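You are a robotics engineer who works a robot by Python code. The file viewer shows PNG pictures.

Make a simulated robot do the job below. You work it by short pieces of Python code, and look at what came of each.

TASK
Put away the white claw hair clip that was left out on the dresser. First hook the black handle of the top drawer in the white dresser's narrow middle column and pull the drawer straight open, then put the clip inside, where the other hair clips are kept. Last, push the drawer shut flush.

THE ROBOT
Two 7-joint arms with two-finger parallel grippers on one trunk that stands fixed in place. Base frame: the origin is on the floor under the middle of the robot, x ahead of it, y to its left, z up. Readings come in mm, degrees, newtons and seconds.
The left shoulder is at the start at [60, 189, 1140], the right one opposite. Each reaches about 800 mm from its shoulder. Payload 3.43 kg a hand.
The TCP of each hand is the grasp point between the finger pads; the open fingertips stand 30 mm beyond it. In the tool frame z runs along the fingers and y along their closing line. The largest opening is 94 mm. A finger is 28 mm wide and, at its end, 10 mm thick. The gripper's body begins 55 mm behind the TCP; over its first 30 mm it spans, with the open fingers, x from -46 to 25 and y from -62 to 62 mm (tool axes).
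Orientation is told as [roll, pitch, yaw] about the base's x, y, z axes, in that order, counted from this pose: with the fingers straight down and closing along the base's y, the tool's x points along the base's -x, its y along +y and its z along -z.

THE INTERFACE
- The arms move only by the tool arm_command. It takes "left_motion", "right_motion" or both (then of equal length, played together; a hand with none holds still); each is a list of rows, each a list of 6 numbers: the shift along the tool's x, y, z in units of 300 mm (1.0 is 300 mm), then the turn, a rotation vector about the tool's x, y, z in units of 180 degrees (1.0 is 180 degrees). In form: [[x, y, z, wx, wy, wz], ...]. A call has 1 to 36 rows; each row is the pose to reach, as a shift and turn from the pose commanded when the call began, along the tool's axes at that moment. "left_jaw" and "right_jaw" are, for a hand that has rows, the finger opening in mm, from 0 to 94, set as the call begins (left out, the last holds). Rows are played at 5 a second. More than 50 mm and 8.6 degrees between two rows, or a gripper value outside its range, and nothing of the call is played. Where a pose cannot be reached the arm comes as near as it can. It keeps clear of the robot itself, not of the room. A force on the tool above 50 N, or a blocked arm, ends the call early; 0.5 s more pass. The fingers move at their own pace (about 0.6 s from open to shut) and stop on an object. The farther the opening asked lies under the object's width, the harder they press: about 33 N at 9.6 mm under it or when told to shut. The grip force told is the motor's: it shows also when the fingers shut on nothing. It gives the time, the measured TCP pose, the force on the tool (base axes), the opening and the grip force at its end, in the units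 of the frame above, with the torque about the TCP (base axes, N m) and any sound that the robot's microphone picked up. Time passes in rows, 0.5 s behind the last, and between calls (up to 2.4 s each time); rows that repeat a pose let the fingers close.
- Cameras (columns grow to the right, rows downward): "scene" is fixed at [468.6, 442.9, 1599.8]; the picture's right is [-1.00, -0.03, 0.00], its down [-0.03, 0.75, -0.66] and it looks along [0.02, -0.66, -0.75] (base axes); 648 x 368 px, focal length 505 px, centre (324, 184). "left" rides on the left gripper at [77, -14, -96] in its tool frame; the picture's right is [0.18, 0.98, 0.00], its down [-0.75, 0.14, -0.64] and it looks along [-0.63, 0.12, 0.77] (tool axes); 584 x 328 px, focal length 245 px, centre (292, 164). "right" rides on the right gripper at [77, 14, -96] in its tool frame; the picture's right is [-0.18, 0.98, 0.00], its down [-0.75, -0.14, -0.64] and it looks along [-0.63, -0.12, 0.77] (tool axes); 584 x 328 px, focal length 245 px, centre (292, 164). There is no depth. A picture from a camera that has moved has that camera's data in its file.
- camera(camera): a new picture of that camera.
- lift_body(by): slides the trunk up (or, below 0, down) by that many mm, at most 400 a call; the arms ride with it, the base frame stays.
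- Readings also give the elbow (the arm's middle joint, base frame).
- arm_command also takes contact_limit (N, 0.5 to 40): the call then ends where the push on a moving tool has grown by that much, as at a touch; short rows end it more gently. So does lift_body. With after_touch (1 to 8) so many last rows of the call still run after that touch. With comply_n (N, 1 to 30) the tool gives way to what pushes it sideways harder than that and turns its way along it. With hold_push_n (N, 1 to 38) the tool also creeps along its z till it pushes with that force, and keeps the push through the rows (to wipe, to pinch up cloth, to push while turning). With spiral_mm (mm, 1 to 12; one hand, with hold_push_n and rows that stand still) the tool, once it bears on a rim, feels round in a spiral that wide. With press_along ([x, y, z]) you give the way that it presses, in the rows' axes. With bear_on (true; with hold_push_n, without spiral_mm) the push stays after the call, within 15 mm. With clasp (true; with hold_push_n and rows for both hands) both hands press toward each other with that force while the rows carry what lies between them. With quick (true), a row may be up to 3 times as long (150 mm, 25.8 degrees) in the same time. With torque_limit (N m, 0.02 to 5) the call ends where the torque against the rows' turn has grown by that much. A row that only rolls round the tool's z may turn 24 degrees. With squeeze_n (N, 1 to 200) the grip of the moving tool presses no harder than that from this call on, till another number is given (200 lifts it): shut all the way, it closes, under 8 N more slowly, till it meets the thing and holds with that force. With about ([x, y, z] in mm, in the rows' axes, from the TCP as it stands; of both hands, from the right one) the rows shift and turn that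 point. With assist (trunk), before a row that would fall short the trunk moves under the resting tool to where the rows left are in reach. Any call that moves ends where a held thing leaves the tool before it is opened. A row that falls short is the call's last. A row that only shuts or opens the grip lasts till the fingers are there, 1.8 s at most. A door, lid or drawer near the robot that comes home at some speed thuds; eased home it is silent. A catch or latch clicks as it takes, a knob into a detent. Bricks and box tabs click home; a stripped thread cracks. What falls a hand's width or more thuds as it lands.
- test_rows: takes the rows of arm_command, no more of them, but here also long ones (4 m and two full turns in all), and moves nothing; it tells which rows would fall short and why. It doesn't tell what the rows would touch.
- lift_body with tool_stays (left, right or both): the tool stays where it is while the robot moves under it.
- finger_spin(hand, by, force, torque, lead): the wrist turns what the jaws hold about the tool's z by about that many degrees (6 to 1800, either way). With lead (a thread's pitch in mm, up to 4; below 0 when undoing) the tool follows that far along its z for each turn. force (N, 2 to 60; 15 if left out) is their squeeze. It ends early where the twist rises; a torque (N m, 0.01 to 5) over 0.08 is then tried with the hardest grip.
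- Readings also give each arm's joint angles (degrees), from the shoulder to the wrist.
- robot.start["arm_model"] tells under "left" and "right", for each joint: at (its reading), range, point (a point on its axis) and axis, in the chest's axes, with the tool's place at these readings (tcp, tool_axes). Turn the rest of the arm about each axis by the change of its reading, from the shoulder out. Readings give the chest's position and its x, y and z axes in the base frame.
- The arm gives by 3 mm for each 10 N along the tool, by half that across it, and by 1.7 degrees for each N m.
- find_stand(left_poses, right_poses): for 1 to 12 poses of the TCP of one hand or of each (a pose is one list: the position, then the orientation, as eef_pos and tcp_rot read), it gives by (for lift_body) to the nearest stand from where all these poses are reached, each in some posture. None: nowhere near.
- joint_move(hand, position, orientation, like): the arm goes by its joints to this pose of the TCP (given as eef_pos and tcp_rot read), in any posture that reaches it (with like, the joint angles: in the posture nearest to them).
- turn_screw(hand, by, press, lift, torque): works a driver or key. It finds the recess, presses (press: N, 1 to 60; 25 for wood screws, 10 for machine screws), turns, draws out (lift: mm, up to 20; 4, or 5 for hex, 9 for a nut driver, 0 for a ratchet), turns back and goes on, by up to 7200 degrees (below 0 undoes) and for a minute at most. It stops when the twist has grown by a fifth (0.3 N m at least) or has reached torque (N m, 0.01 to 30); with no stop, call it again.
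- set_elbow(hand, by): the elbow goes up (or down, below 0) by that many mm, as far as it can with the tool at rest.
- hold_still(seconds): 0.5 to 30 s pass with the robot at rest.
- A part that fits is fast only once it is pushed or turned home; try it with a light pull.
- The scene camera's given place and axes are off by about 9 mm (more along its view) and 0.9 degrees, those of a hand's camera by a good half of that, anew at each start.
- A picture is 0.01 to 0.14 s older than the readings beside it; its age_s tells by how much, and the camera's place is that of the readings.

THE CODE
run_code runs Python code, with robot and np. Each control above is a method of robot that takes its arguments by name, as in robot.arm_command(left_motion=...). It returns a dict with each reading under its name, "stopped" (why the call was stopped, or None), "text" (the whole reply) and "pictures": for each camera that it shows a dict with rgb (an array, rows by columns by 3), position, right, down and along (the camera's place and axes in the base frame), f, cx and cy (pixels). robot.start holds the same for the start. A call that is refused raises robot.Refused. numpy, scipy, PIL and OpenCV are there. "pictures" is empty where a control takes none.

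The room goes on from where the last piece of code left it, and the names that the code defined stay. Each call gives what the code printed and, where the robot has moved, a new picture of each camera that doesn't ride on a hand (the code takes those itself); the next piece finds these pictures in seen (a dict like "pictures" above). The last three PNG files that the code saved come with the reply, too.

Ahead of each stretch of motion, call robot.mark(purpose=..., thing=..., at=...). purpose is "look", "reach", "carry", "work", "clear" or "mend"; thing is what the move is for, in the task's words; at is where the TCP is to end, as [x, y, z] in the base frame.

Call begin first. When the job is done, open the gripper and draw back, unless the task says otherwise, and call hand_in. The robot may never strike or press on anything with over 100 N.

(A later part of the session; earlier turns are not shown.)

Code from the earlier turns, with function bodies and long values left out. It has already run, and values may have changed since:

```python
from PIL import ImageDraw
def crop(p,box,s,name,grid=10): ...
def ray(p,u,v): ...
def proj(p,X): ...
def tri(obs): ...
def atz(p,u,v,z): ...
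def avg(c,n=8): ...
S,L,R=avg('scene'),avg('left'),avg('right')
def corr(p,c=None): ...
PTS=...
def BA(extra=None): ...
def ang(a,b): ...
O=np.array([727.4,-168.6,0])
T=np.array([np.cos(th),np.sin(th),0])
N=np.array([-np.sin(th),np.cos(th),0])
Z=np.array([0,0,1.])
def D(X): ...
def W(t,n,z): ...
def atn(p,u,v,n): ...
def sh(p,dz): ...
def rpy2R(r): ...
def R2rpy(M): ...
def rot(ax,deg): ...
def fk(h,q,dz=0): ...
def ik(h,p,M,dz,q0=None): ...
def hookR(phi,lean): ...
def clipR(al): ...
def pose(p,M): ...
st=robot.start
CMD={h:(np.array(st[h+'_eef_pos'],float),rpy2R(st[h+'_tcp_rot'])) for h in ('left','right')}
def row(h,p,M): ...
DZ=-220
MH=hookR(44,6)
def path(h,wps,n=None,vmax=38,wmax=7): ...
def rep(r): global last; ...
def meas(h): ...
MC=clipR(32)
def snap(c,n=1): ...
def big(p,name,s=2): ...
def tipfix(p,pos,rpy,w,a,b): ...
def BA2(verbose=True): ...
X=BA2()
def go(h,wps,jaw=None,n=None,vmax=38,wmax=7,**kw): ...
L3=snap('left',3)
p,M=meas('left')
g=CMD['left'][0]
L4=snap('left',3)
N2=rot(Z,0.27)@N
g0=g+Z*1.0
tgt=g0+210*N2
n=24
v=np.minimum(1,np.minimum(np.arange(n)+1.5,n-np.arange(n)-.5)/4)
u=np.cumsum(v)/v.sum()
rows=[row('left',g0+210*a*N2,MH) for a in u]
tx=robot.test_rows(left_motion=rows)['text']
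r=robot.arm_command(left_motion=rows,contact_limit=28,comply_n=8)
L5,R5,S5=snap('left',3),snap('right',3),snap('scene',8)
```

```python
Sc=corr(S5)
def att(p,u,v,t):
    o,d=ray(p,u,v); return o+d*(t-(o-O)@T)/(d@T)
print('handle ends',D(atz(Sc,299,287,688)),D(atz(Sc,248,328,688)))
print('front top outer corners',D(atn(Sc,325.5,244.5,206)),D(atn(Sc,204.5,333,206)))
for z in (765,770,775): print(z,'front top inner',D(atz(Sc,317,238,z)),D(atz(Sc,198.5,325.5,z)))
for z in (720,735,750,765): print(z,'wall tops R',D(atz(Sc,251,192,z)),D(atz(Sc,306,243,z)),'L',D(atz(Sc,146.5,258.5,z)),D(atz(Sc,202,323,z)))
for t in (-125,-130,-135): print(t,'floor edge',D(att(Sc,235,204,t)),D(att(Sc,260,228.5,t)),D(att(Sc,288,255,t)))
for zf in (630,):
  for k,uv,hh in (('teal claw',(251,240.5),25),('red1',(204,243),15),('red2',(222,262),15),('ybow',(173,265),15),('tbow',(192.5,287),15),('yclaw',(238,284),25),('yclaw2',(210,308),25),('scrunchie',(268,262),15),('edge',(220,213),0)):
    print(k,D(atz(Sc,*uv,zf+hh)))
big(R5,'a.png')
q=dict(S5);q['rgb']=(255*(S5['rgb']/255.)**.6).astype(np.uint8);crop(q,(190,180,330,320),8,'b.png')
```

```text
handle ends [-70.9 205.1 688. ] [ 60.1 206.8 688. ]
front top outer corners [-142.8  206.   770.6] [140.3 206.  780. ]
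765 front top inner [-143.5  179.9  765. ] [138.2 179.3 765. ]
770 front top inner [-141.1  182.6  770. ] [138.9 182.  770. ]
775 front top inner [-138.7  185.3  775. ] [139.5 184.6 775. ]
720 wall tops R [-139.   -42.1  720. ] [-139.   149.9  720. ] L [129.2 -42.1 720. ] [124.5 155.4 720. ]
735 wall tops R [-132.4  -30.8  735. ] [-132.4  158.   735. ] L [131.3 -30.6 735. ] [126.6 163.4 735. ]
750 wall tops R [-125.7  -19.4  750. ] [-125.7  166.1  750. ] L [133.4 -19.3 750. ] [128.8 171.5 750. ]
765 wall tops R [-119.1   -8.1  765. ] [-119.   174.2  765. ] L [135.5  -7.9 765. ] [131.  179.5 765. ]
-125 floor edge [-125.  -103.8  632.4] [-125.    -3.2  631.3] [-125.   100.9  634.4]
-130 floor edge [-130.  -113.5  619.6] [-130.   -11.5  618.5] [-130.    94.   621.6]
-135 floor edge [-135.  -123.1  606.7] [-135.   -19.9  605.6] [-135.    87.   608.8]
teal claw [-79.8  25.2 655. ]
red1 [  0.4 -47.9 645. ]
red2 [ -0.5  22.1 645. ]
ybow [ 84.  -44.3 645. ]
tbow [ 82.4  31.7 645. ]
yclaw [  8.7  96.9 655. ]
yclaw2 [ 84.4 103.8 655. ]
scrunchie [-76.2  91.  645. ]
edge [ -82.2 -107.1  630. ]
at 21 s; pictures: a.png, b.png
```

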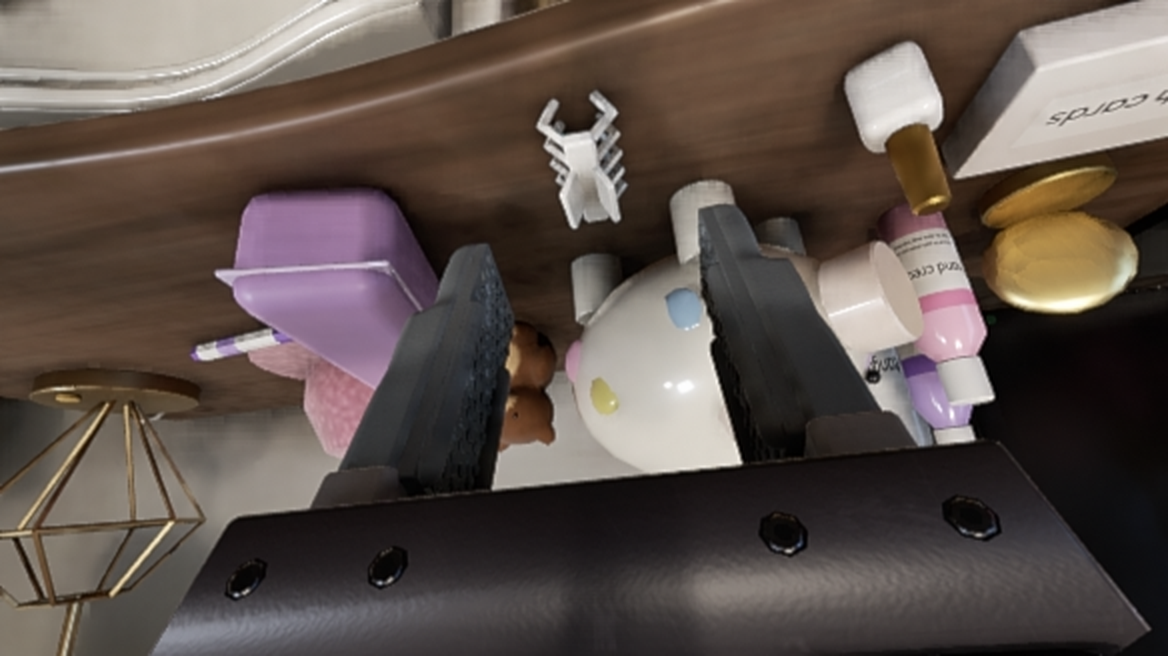

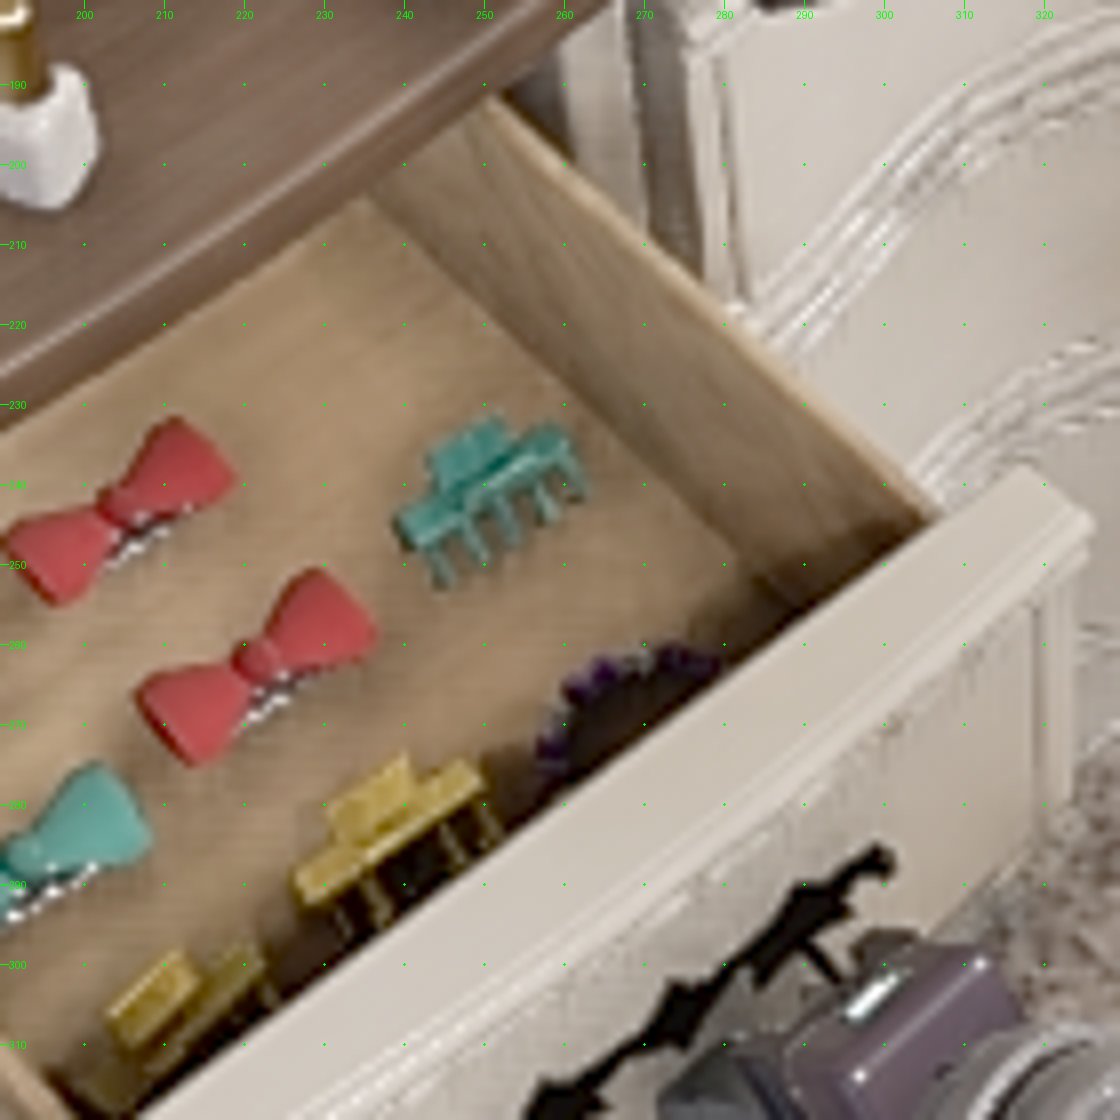

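```python
p,M=meas('right');Rc5=corr(R5)
def intool(pc,p,M,u,v,axis,val):
    o,d=ray(pc,u,v);o=M.T@(o-p);d=M.T@d;return (o+d*(val-o[axis])/d[axis]).round(1)
for uv in ((116,259.5),(500,221)): print('rail',intool(Rc5,p,M,*uv,2,-55),intool(Rc5,p,M,*uv,0,25))
for uv in ((205,157),(162,238),(393,128),(447,206),(379,127)): print('finger',intool(Rc5,p,M,*uv,0,14))
def boxpts(x,y,z): return np.array([[a,b,c] for a in x for b in y for c in z],float)
BOX={'rail':((-25,25),(-51,51),(-55,-68)),'body':((-25,25),(-45,45),(-68,-105)),'black':((-48,-25),(-20,20),(-65,-105)),'cam':((62,92),(0,28),(-92,-122)),'f1':((-14,14),(28,44),(-45,29)),'f2':((-14,14),(-28,-44),(-45,29))}
def drawbox(pc,p,M,box,s,name,flip=1,skip=()):
    q=dict(pc);q['rgb']=(255*(pc['rgb']/255.)**.6).astype(np.uint8)
    im=crop(q,box,s,name,0);d=ImageDraw.Draw(im)
    for (k,b),col in zip(BOX.items(),('red','yellow','cyan','lime','white','white')):
        if k in skip: continue
        c=[(proj(pc,p+M@(v*[1,flip,1]))-box[:2]+.5)*s for v in boxpts(*b)]
        for i in range(8):
            for j in (1,2,4):
                if not i&j: d.line([tuple(c[i]),tuple(c[i|j])],fill=col)
    im.save(name)
drawbox(corr(S5),p,M,(215,70,320,190),8,'a.png')
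drawbox(corr(S5),*meas('left'),(260,270,370,368),8,'b.png',-1,('f1','f2'))
drawbox(corr(S),np.array(st['left_eef_pos']),rpy2R(st['left_tcp_rot']),(335,130,495,305),6,'c.png',-1,('f1','f2'))
```

```text
rail [ 16.9 -51.9 -55. ] [ 25.  -42.9 -60.4]
rail [ 16.8  52.  -55. ] [ 25.   46.1 -60.4]
finger [ 14.  -40.3  -4.8]
finger [ 14.  -42.5 -46.9]
finger [14.  42.6 -4. ]
finger [ 14.   44.3 -46.6]
finger [14.  37.6 -1.7]
at 21 s; pictures: a.png, b.png, c.png
```

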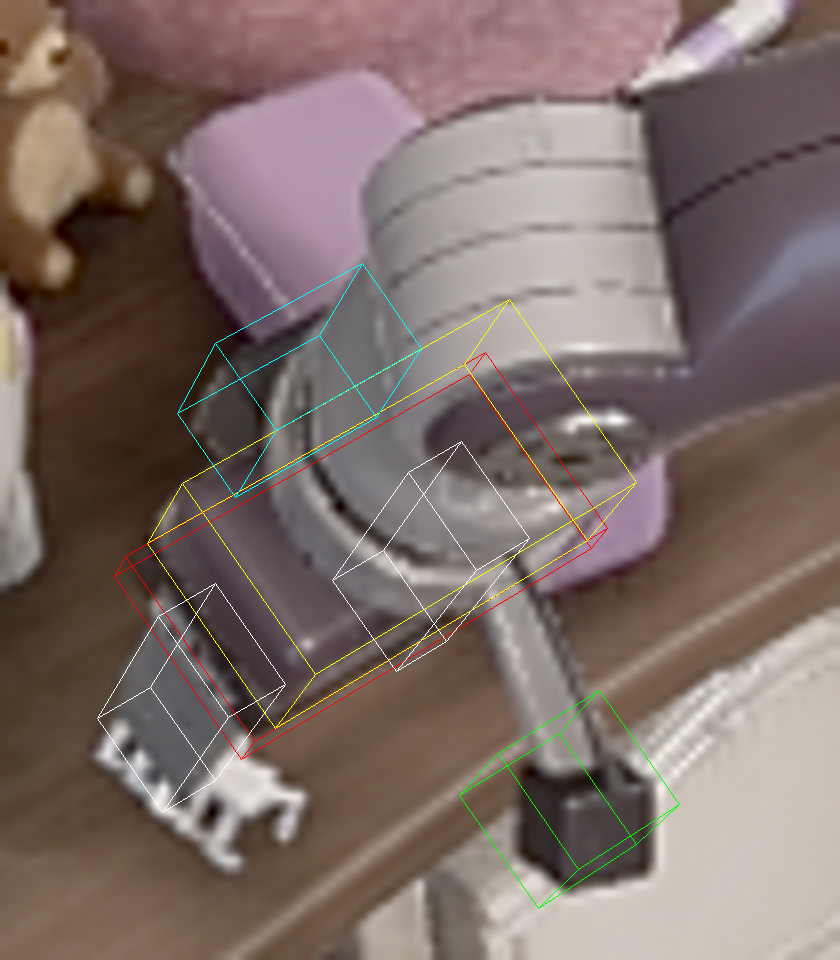

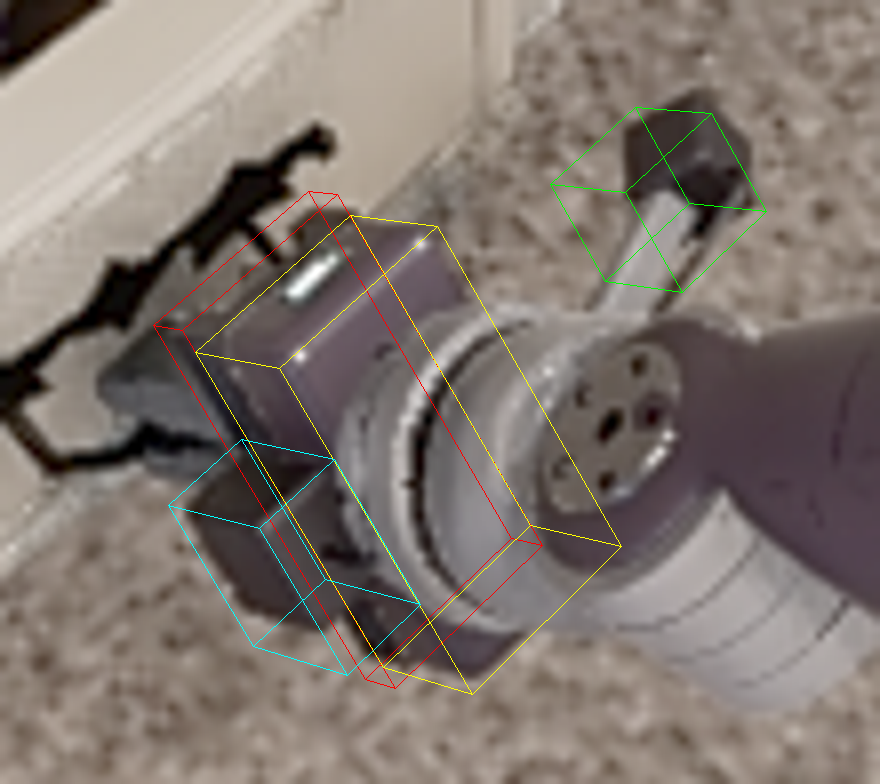

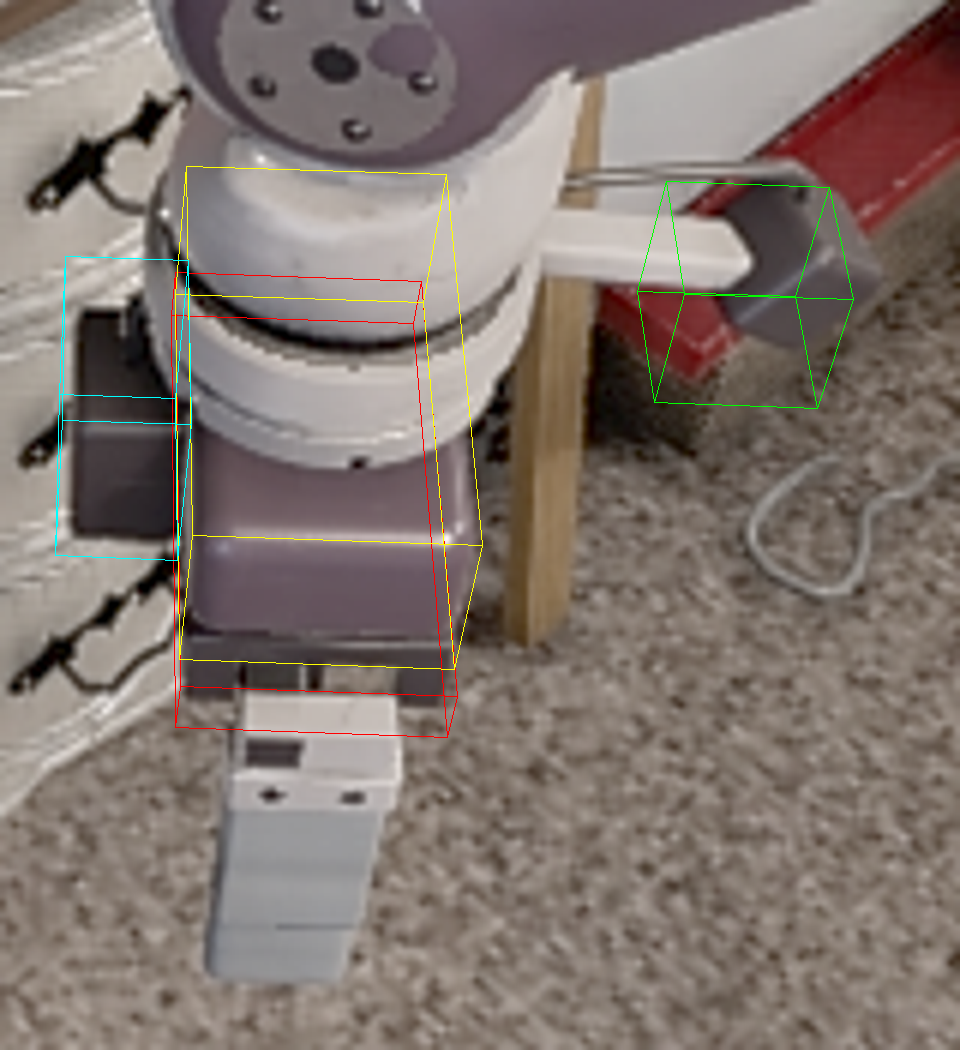

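```python
CMD['left']=(meas('left')[0],MH);g1=CMD['left'][0]
robot.mark(purpose='work',thing='top drawer of the middle column, pull open',at=(g1+60*N).tolist())
n=15;v=np.minimum(1,np.minimum(np.arange(n)+1.5,(n-np.arange(n)+1)/4)/2);u=np.cumsum(v)/v.sum()
rows=[row('left',g1+60*a*N,MH) for a in u]
tx=robot.test_rows(left_motion=rows)['text'];print(tx);assert 'every row' in tx
r=robot.arm_command(left_motion=rows,contact_limit=12,comply_n=8);rep(r)
CMD['left']=(meas('left')[0],MH)
L6,R6,S6=snap('left',3),snap('right',4),snap('scene',8);big(L6,'a.png');crop(S6,(130,150,380,368),5,'b.png')
```

```text
every row is in reach
t 24.4 stopped None chest [2.6, -1.8, 919.0] {}
left [508.3, 40.5, 680.8] D [ -7.1 302.8 680.8] [-46.3, -4.1, 49.5] F(t,n,z) [ 1.  -4.7  2.2] w 10.0 32.5 [-10.3, -0.3, 96.3, 49.9, 115.5, 20.9, -51.5]
right [628.4, -239.8, 913.5] D [-120.3   19.7  913.5] [-0.2, -32.0, -44.9] F(t,n,z) [-0.1 -0.5 -0.2] w 56.0 0.0 [-3.0, 34.0, 9.2, 65.6, -29.9, 52.4, 62.6]
at 24 s; pictures: scene, a.png, b.png
```

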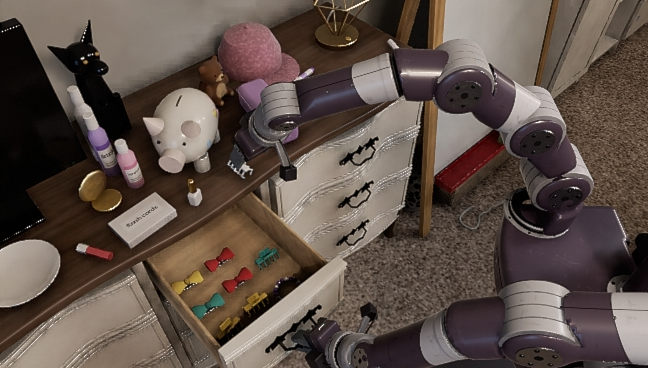

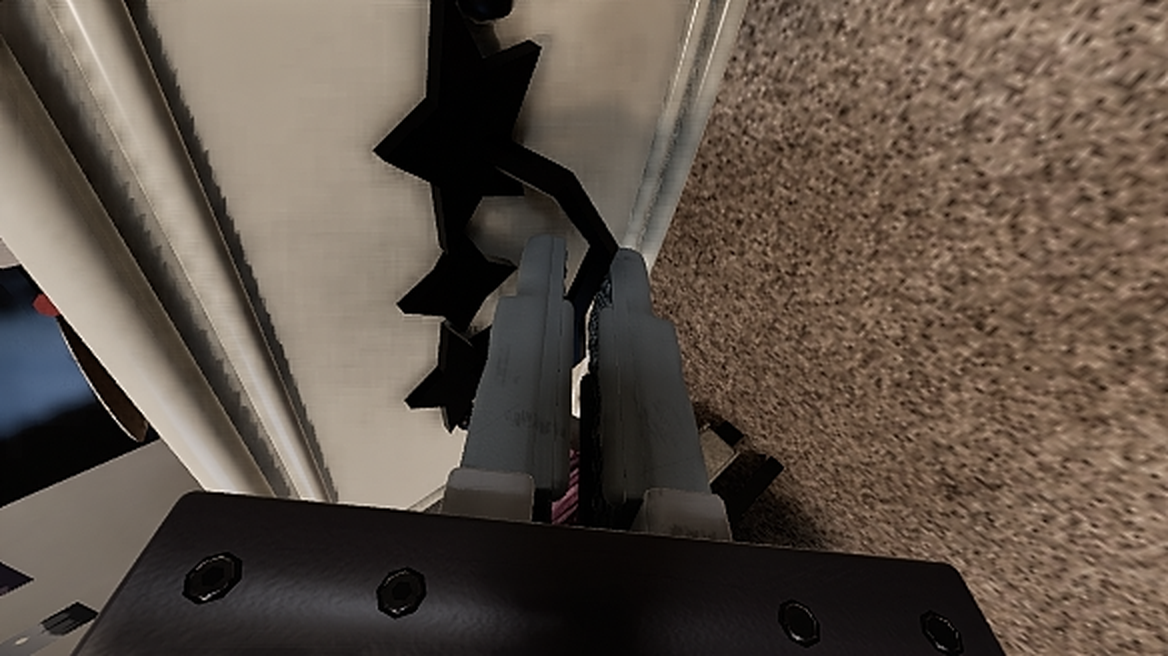

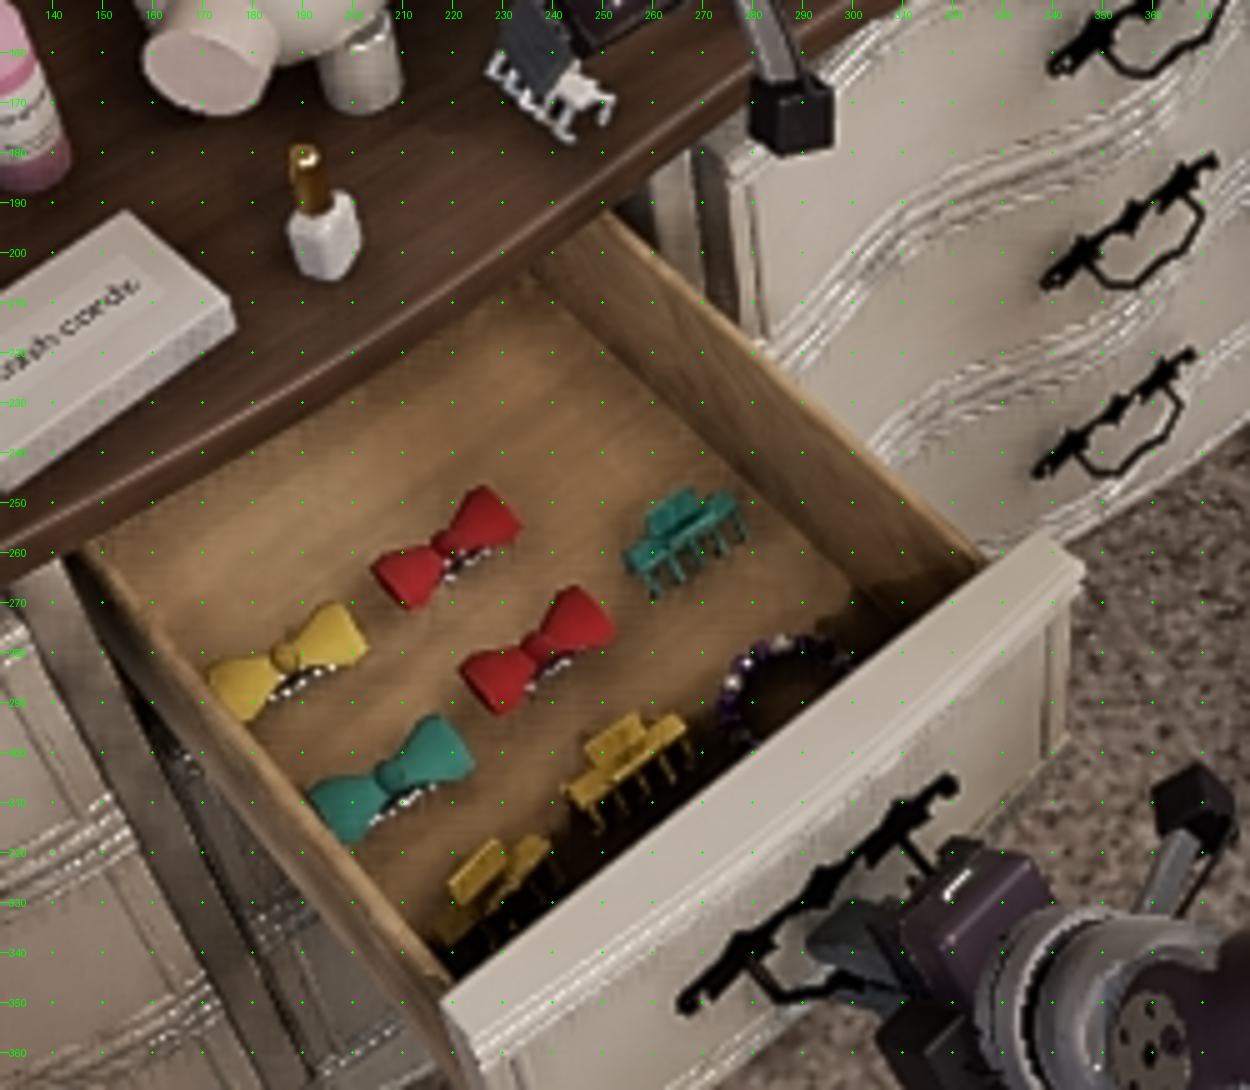

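```python
CMD['right']=(meas('right')[0],MC)
print({k:proj(corr(R6),X[k]).round(1) for k in X if k[:4] in ('wing','knee')})
MG=clipR(30);G=W(-123.7,-38.5,835.3)
robot.mark(purpose='reach',thing='white claw hair clip',at=G.tolist())
r=go('right',[(G,MG)],vmax=20,contact_limit=4)
R7=snap('right',4);big(R7,'a.png');crop(R7,(220,80,380,250),6,'b.png')
print({k:proj(corr(R7),X[k]).round(1) for k in X if k[:4] in ('wing','knee','foot')})
```

```text
{'wingR front': array([281.2,  96.3]), 'wingR back': array([286.6, 111.5]), 'wingL front': array([305.3,  92.3]), 'wingL back': array([307.8, 108.7]), 'kneeR front': array([269.9,  62. ]), 'kneeL front': array([305.7,  55.4])}
t 28.9 stopped None chest [2.7, -1.8, 919.0] {}
left [508.5, 41.4, 680.9] D [ -6.3 303.3 680.9] [-46.1, -4.0, 49.4] F(t,n,z) [ 1.7 -3.8  2.4] w 10.0 33.0 [-10.2, -0.4, 96.3, 50.2, 115.3, 20.9, -51.4]
right [666.9, -282.4, 834.6] D [-123.2  -37.7  834.6] [0.3, -29.9, -45.1] F(t,n,z) [ 0.1 -0.1 -0.4] w 56.0 0.1 [2.3, 48.0, 8.6, 55.8, -27.0, 47.7, 57.7]
{'wingR front': array([275.2, 171.7]), 'wingR back': array([285. , 185.1]), 'wingL front': array([316.4, 165.2]), 'wingL back': array([318.8, 181.1]), 'kneeR front': array([256. , 113.8]), 'kneeL front': array([317.3, 104.5]), 'footR': array([267.4,  92.9]), 'footL': array([301.4,  87.7])}
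at 29 s; pictures: scene, a.png, b.png
```

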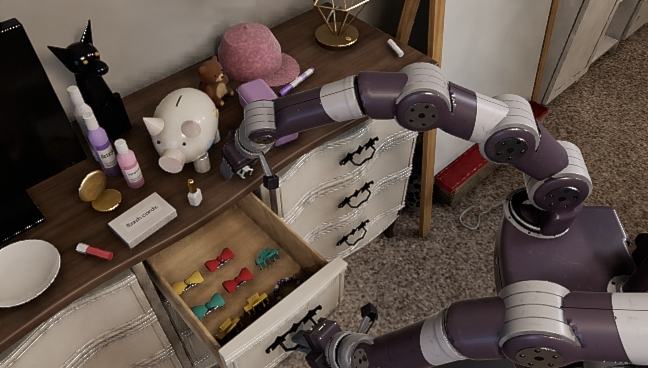

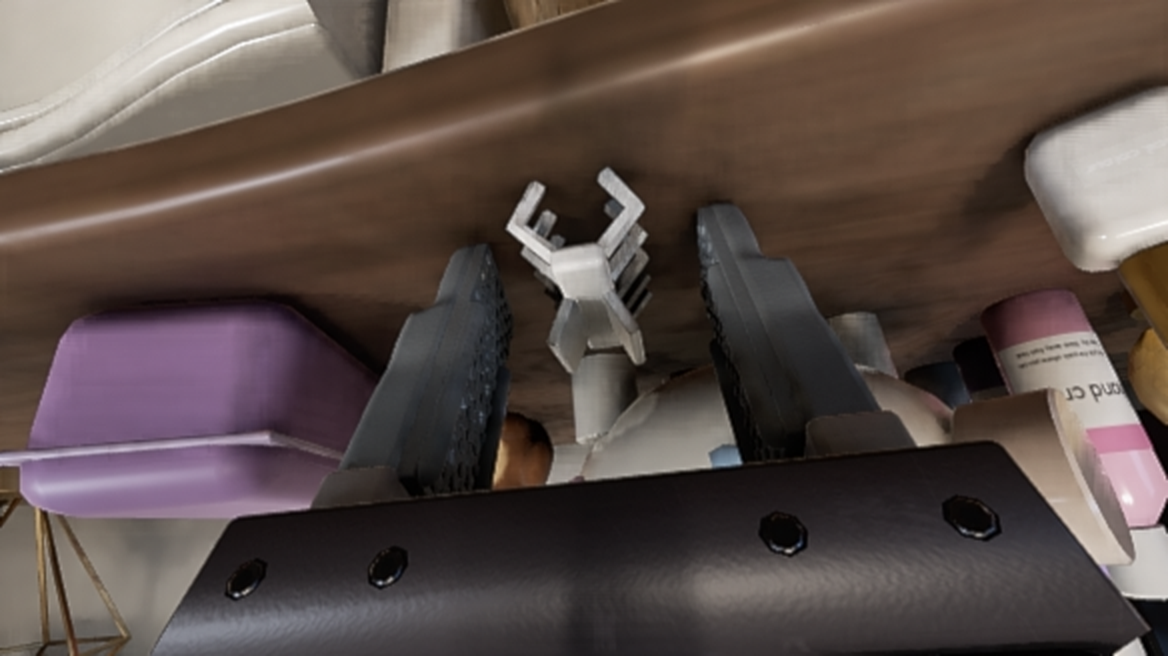

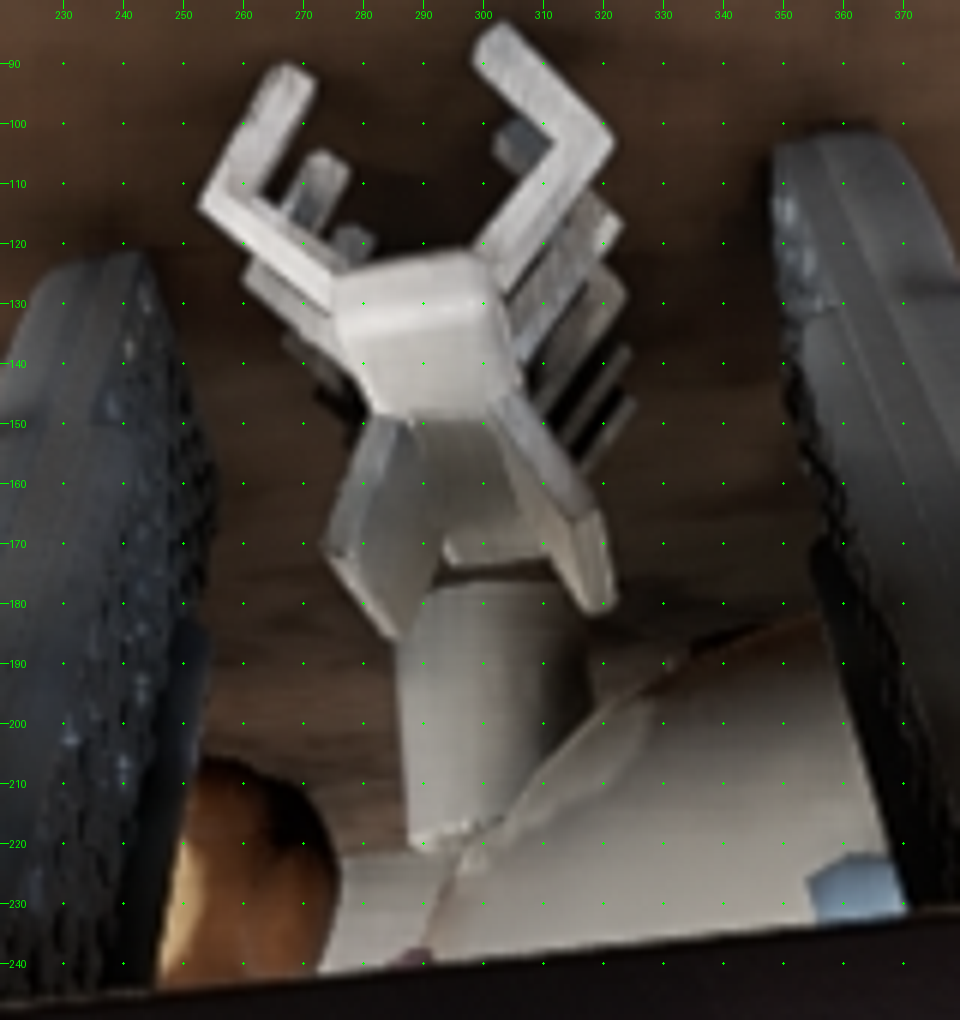

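```python
robot.mark(purpose='reach',thing='white claw hair clip',at=G.tolist())
r=robot.arm_command(right_motion=[[0,0,0,0,0,0]],right_jaw=0,squeeze_n=12);rep(r)
R8=snap('right',4);big(R8,'a.png')
Sc=corr(S6)
for k,uv,hh in (('teal back-left',(254.5,259),25),('teal back-right',(275,248),25),('teal wing',(262,250),42),('red1 right back',(226,246.5),15),('red1 right front',(233.5,254.5),12)):
    print(k,D(atz(Sc,*uv,620+hh)))
for n_,z_ in ((60,860),(65,780),(30,710),(12,655)):
    q,e=ik('right',W(-78,n_,z_),MG,DZ,last['right_joint angles']);print(q.round(),round(e,1),[D(a) for a in fk('right',q,DZ)[2][[3,5]]])
print([D(a) for a in fk('left',last['left_joint angles'],DZ)[2][[1,3,5]]])
```

```text
t 31.4 stopped None chest [2.5, -1.7, 919.0] {}
left [508.5, 41.5, 680.9] D [ -6.2 303.3 680.9] [-46.1, -4.0, 49.4] F(t,n,z) [ 1.3 -2.1  3.2] w 10.0 32.9 [-10.2, -0.4, 96.2, 50.2, 115.3, 20.9, -51.4]
right [667.3, -281.8, 835.1] D [-122.5  -37.5  835.1] [0.0, -29.9, -45.2] F(t,n,z) [0.3 0.6 1. ] w 30.8 9.3 [2.3, 48.0, 8.6, 55.7, -27.1, 48.0, 57.6]
teal back-left [-58.7  64.5 645. ]
teal back-right [-111.2   72.3  645. ]
teal wing [-80.   66.8 662. ]
red1 right back [-34.2 -12.7 635. ]
red1 right front [-34.9  15.  632. ]
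[ -9.  39.  12.  64. -31.  51.  71.] 0.0 [array([-289.1,  315.1, 1118.2]), array([ -78.1,  162.5, 1037.5])]
[-10.  42.  19.  65. -37.  42.  80.] 0.0 [array([-273.8,  306.7, 1086.5]), array([-78.1, 167.5, 957.6])]
[ -6.  53.  19.  56. -39.  38.  80.] 0.0 [array([-260.2,  277.6, 1029.3]), array([-78.1, 132.5, 887.6])]
[ -5.  63.  18.  49. -40.  37.  80.] 0.0 [array([-253.5,  262. ,  980.1]), array([-78.1, 114.5, 832.6])]
[array([-219.4,  725. ,  919.4]), array([-131.8,  599.1, 1027.7]), array([-29.1, 451.4, 822.8])]
at 31 s; pictures: scene, a.png
```

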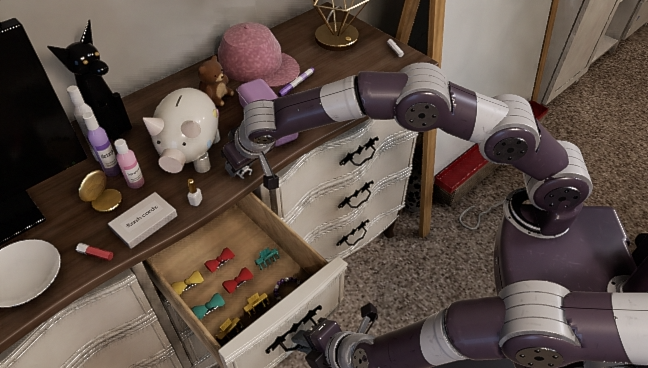

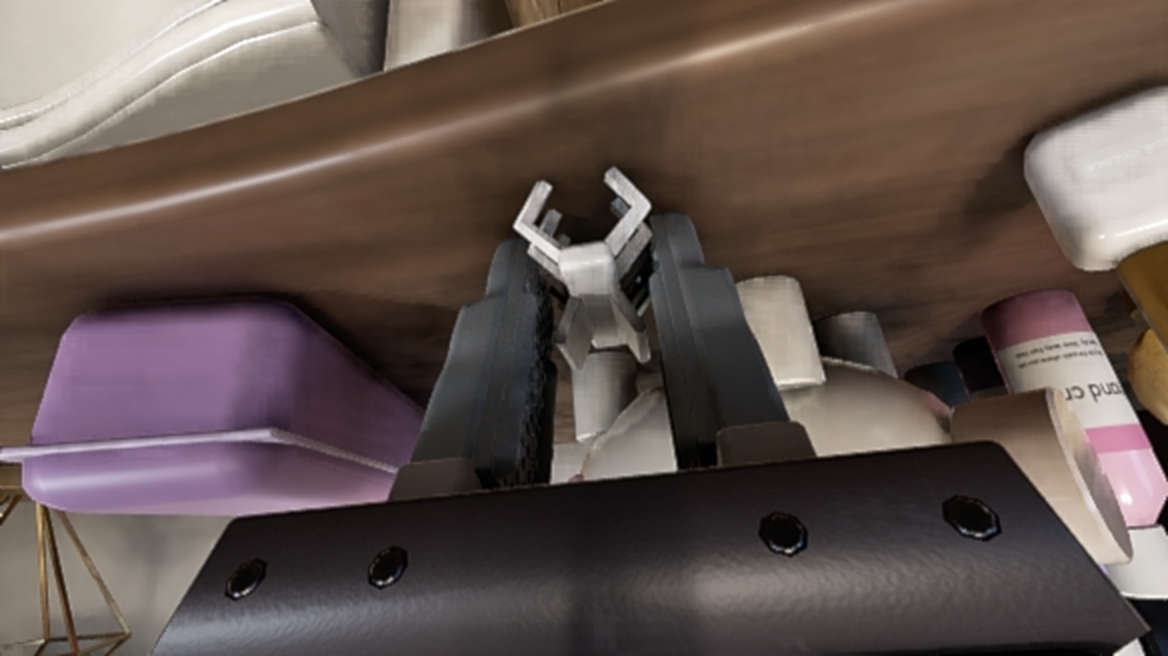

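```python
PL=W(-77,18,655)
robot.mark(purpose='carry',thing='white claw hair clip',at=PL.tolist())
r=go('right',[(W(-121,-28,862),MG),(W(-92,42,866),MG),(W(-79,72,825),MG),(W(-77,70,775),MG),(W(-77,52,735),MG)],vmax=24)
R9,S9=snap('right',4),snap('scene',4);big(R9,'a.png');crop(S9,(130,120,380,338),5,'b.png')
```

```text
t 34.8 stopped None chest [2.5, -1.5, 919.1] {}
left [508.2, 41.7, 680.9] D [ -6.3 303.7 680.9] [-46.2, -4.0, 49.5] F(t,n,z) [-0.1 -1.6  2.9] w 10.0 33.2 [-10.2, -0.5, 96.3, 50.2, 115.4, 20.8, -51.5]
right [635.8, -186.3, 734.6] D [-77.3  52.3 734.6] [0.0, -29.9, -45.2] F(t,n,z) [-0.4  0.6  0.4] w 30.8 9.6 [-8.5, 47.4, 19.4, 62.4, -39.8, 38.9, 82.6]
at 35 s; pictures: scene, a.png, b.png
```

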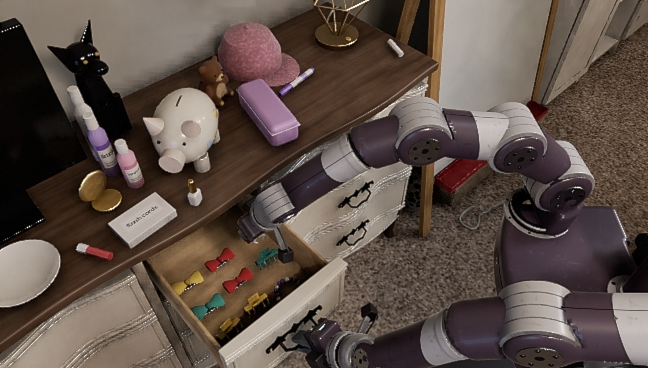

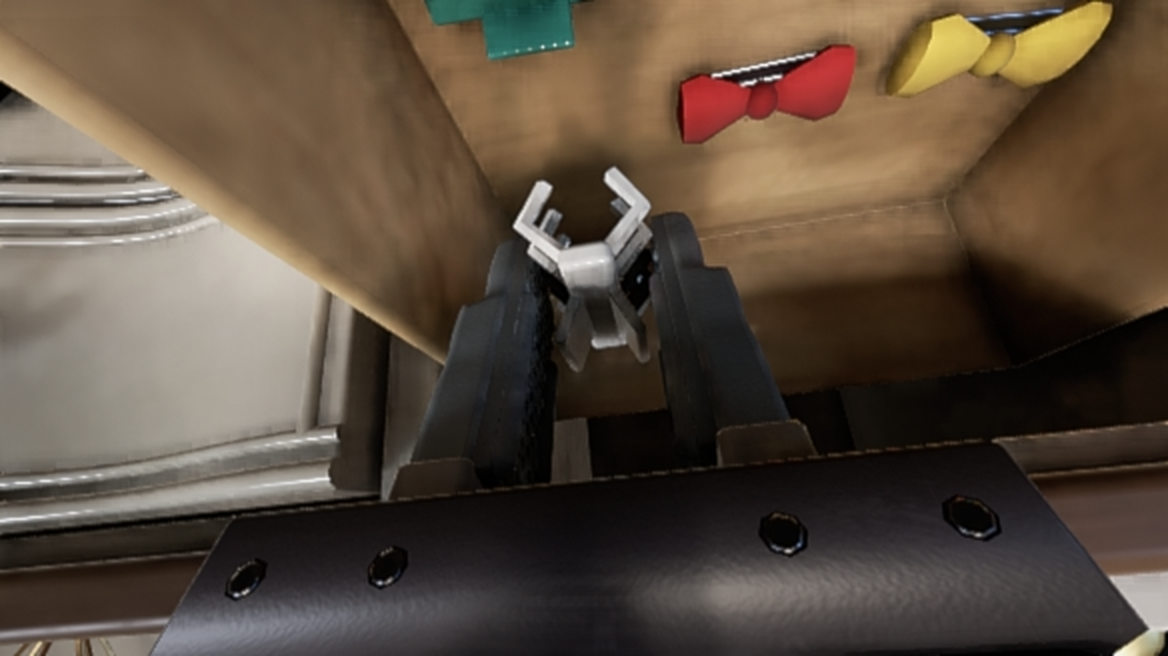

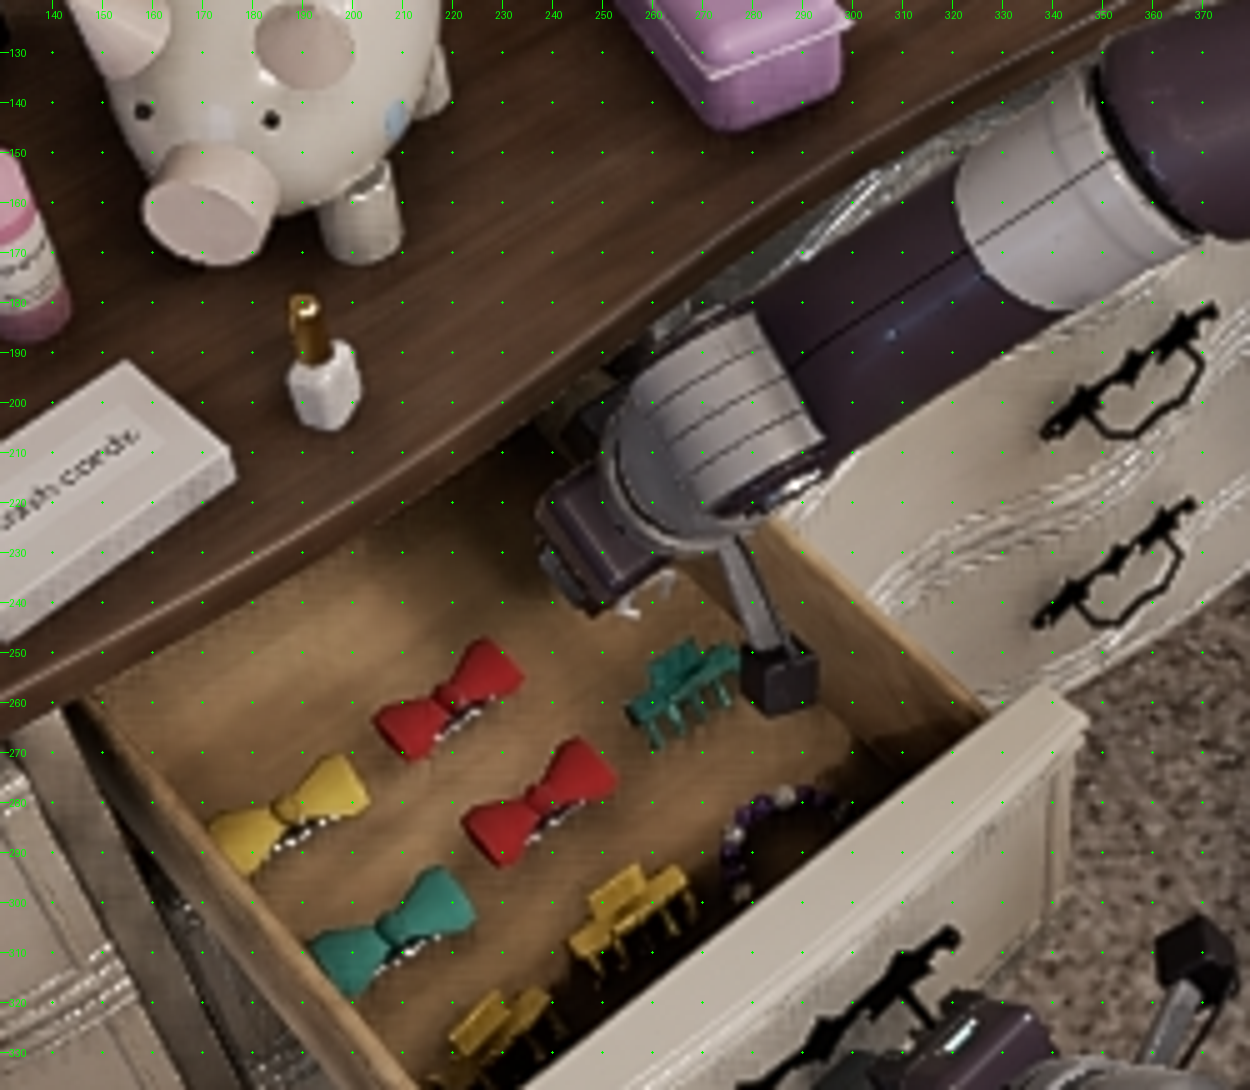

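```python
Sc=corr(S6);Rc=corr(R9)
for k,o in {'red knot':[(Sc,218.3,258.3),(Rc,381,49)],'y knot':[(Sc,186.8,280.3),(Rc,496.5,27)],'red back corner':[(Sc,226,246.7),(Rc,342,71)],'red front corner':[(Sc,233.5,254.5),(Rc,340,41)],'teal wing a':[(Sc,267,247.5),(Rc,244.5,29)],'teal wing b':[(Sc,258.8,252),(Rc,286.5,22.5)]}.items():
    Y,res=tri(o);print(k,D(Y),res)
def line2(pa,a,pb,b):  # a line along N seen in two cameras: its t and z
    o1,d1=ray(pa,*a);o2,d2=ray(pb,*b);f=lambda v:np.array([v@T,v[2]])
    s=np.linalg.solve(np.array([f(d1),-f(d2)]).T,f(o2-o1));return (f(o1-O)+s[0]*f(d1)).round(1)
print('floor/wall',line2(Sc,(260,228.5),Rc,(215,37)),line2(Sc,(275,243),Rc,(194,0)))
print('wall top outer',line2(Sc,(281,218),Rc,(100,104)))
for uv in ((20,287),(110,276),(510,236),(575,230)): print('top lower edge',D(atz(Rc,*uv,778)),D(atn(Rc,*uv,2)))
for uv in ((210,30),(260,15),(300,3)): print('top edge R7',D(atz(corr(R7),*uv,780)))
```

```text
red knot [ -5.6  -5.4 621.4] [1.2 1.2]
y knot [ 79.5  -1.6 625.1] [1.5 1.5]
red back corner [-37.3 -19.9 623.2] [0.2 0.2]
red front corner [-38.9   6.2 616.2] [1.1 1.1]
teal wing a [-102.    54.2  638.6] [1.2 1.2]
teal wing b [-75.9  58.3 647.7] [0.6 0.6]
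floor/wall [-98.5 699.3] [-96.6 704.7]
wall top outer [-142.9  718.4]
top lower edge [-223.7   49.6  778. ] [-289.9    2.   778.6]
top lower edge [-1981.7 -1860.    778. ] [-218.6    2.   776.7]
top lower edge [-146.9  292.8  778. ] [ 31.5   2.  775. ]
top lower edge [-174.6  294.5  778. ] [ 63.9   2.  775. ]
top edge R7 [-151.5   -1.2  780. ]
top edge R7 [-128.3    0.6  780. ]
top edge R7 [-111.1    1.9  780. ]
at 35 s; pictures: none, as the robot has not moved
```

```python
print('wall',D(atz(Rc,215,37,610)),D(atz(Sc,260,228.5,610)))
PL=W(-79.5,13,645)
robot.mark(purpose='carry',thing='white claw hair clip',at=PL.tolist())
wp=[(-77.5,46,725),(-78,38,711),(-79,30,697),(-79.5,22,683),(-79.5,16,670),(-79.5,13.5,660)]+[(-79.5,13,z) for z in np.arange(656,633,-2.)]
rows=[row('right',W(*w),MG) for w in wp]
tx=robot.test_rows(right_motion=rows)['text'];print(tx);assert 'every row' in tx
r=robot.arm_command(right_motion=rows,contact_limit=2.5);rep(r);CMD['right']=(meas('right')[0],MG)
R10=snap('right',4);big(R10,'a.png')
```

```text
wall [-135.2   29.3  610. ] [-133.3  -17.   610. ]
every row is in reach
t 40.3 stopped stopped in row 14 (right hand): the force on the tool changed by as much as was asked; the commanded pose now lies on the row's line, as far along as the tool got chest [2.7, -1.4, 919.0] {}
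left [508.1, 41.8, 680.9] D [ -6.3 303.8 680.9] [-46.0, -4.0, 49.4] F(t,n,z) [ 1.5 -0.2  0.1] w 10.0 32.9 [-10.3, -0.5, 96.1, 50.4, 115.3, 20.7, -51.3]
right [662.5, -214.9, 645.3] D [-78.6  13.2 645.3] [0.0, -29.9, -45.2] F(t,n,z) [-0.9  0.6  0.7] w 30.8 9.3 [-4.9, 64.0, 17.5, 50.0, -41.3, 35.3, 81.6]
at 40 s; pictures: scene, a.png
```

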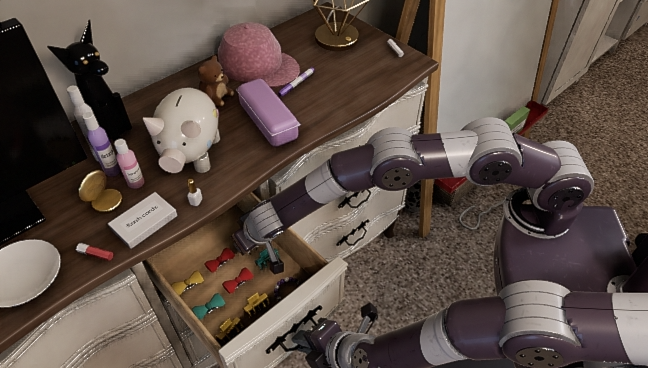

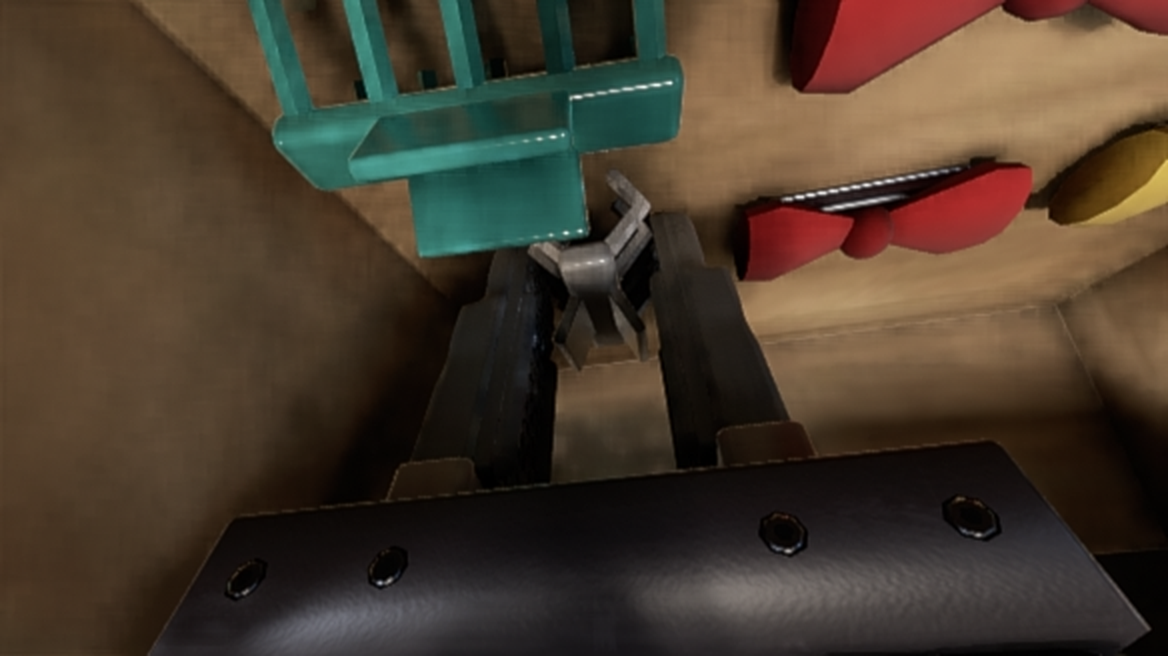

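```python
END_R=W(-270,110,875);ME=clipR(34)
wps=[(W(-79,20,684),MG),(W(-78,48,728),MG),(W(-78,68,790),MG),(W(-115,80,850),MG),(END_R,ME)]
print(robot.test_rows(right_motion=path('right',wps,vmax=30))['text'])
robot.mark(purpose='clear',thing='white claw hair clip',at=END_R.tolist())
r=robot.arm_command(right_motion=[[0,0,0,0,0,0]],right_jaw=42);rep(r)
R11=snap('right',2);big(R11,'a.png')
assert r['right_width']>40
r=go('right',wps,vmax=30)
S11=snap('scene',8);crop(S11,(130,150,380,368),5,'b.png')
```

```text
every row is in reach
t 40.8 stopped None chest [2.7, -1.4, 919.0] {}
left [508.1, 41.8, 680.9] D [ -6.3 303.8 680.9] [-46.0, -4.0, 49.4] F(t,n,z) [ 1.3 -1.1  0.9] w 10.0 33.0 [-10.3, -0.5, 96.1, 50.5, 115.2, 20.7, -51.2]
right [662.3, -215.0, 645.1] D [-78.8  13.2 645.1] [0.0, -29.8, -45.2] F(t,n,z) [-1.1  0.3  0.4] w 42.6 0.1 [-4.9, 64.0, 17.5, 50.0, -41.3, 35.4, 81.5]
t 45.0 stopped None chest [1.4, -0.4, 920.2] {}
left [508.4, 41.5, 680.9] D [ -6.3 303.4 680.9] [-46.0, -3.8, 49.4] F(t,n,z) [ 2.1 -1.8  0.9] w 10.0 33.1 [-10.2, 0.0, 95.6, 50.5, 114.9, 20.9, -51.0]
right [457.2, -282.9, 876.2] D [-271.9  110.2  876.2] [0.5, -33.9, -45.3] F(t,n,z) [ 0.7 -0.3  0.2] w 42.6 0.0 [2.5, -4.3, 31.5, 105.3, -48.4, 29.9, 81.8]
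at 45 s; pictures: scene, a.png, b.png
```

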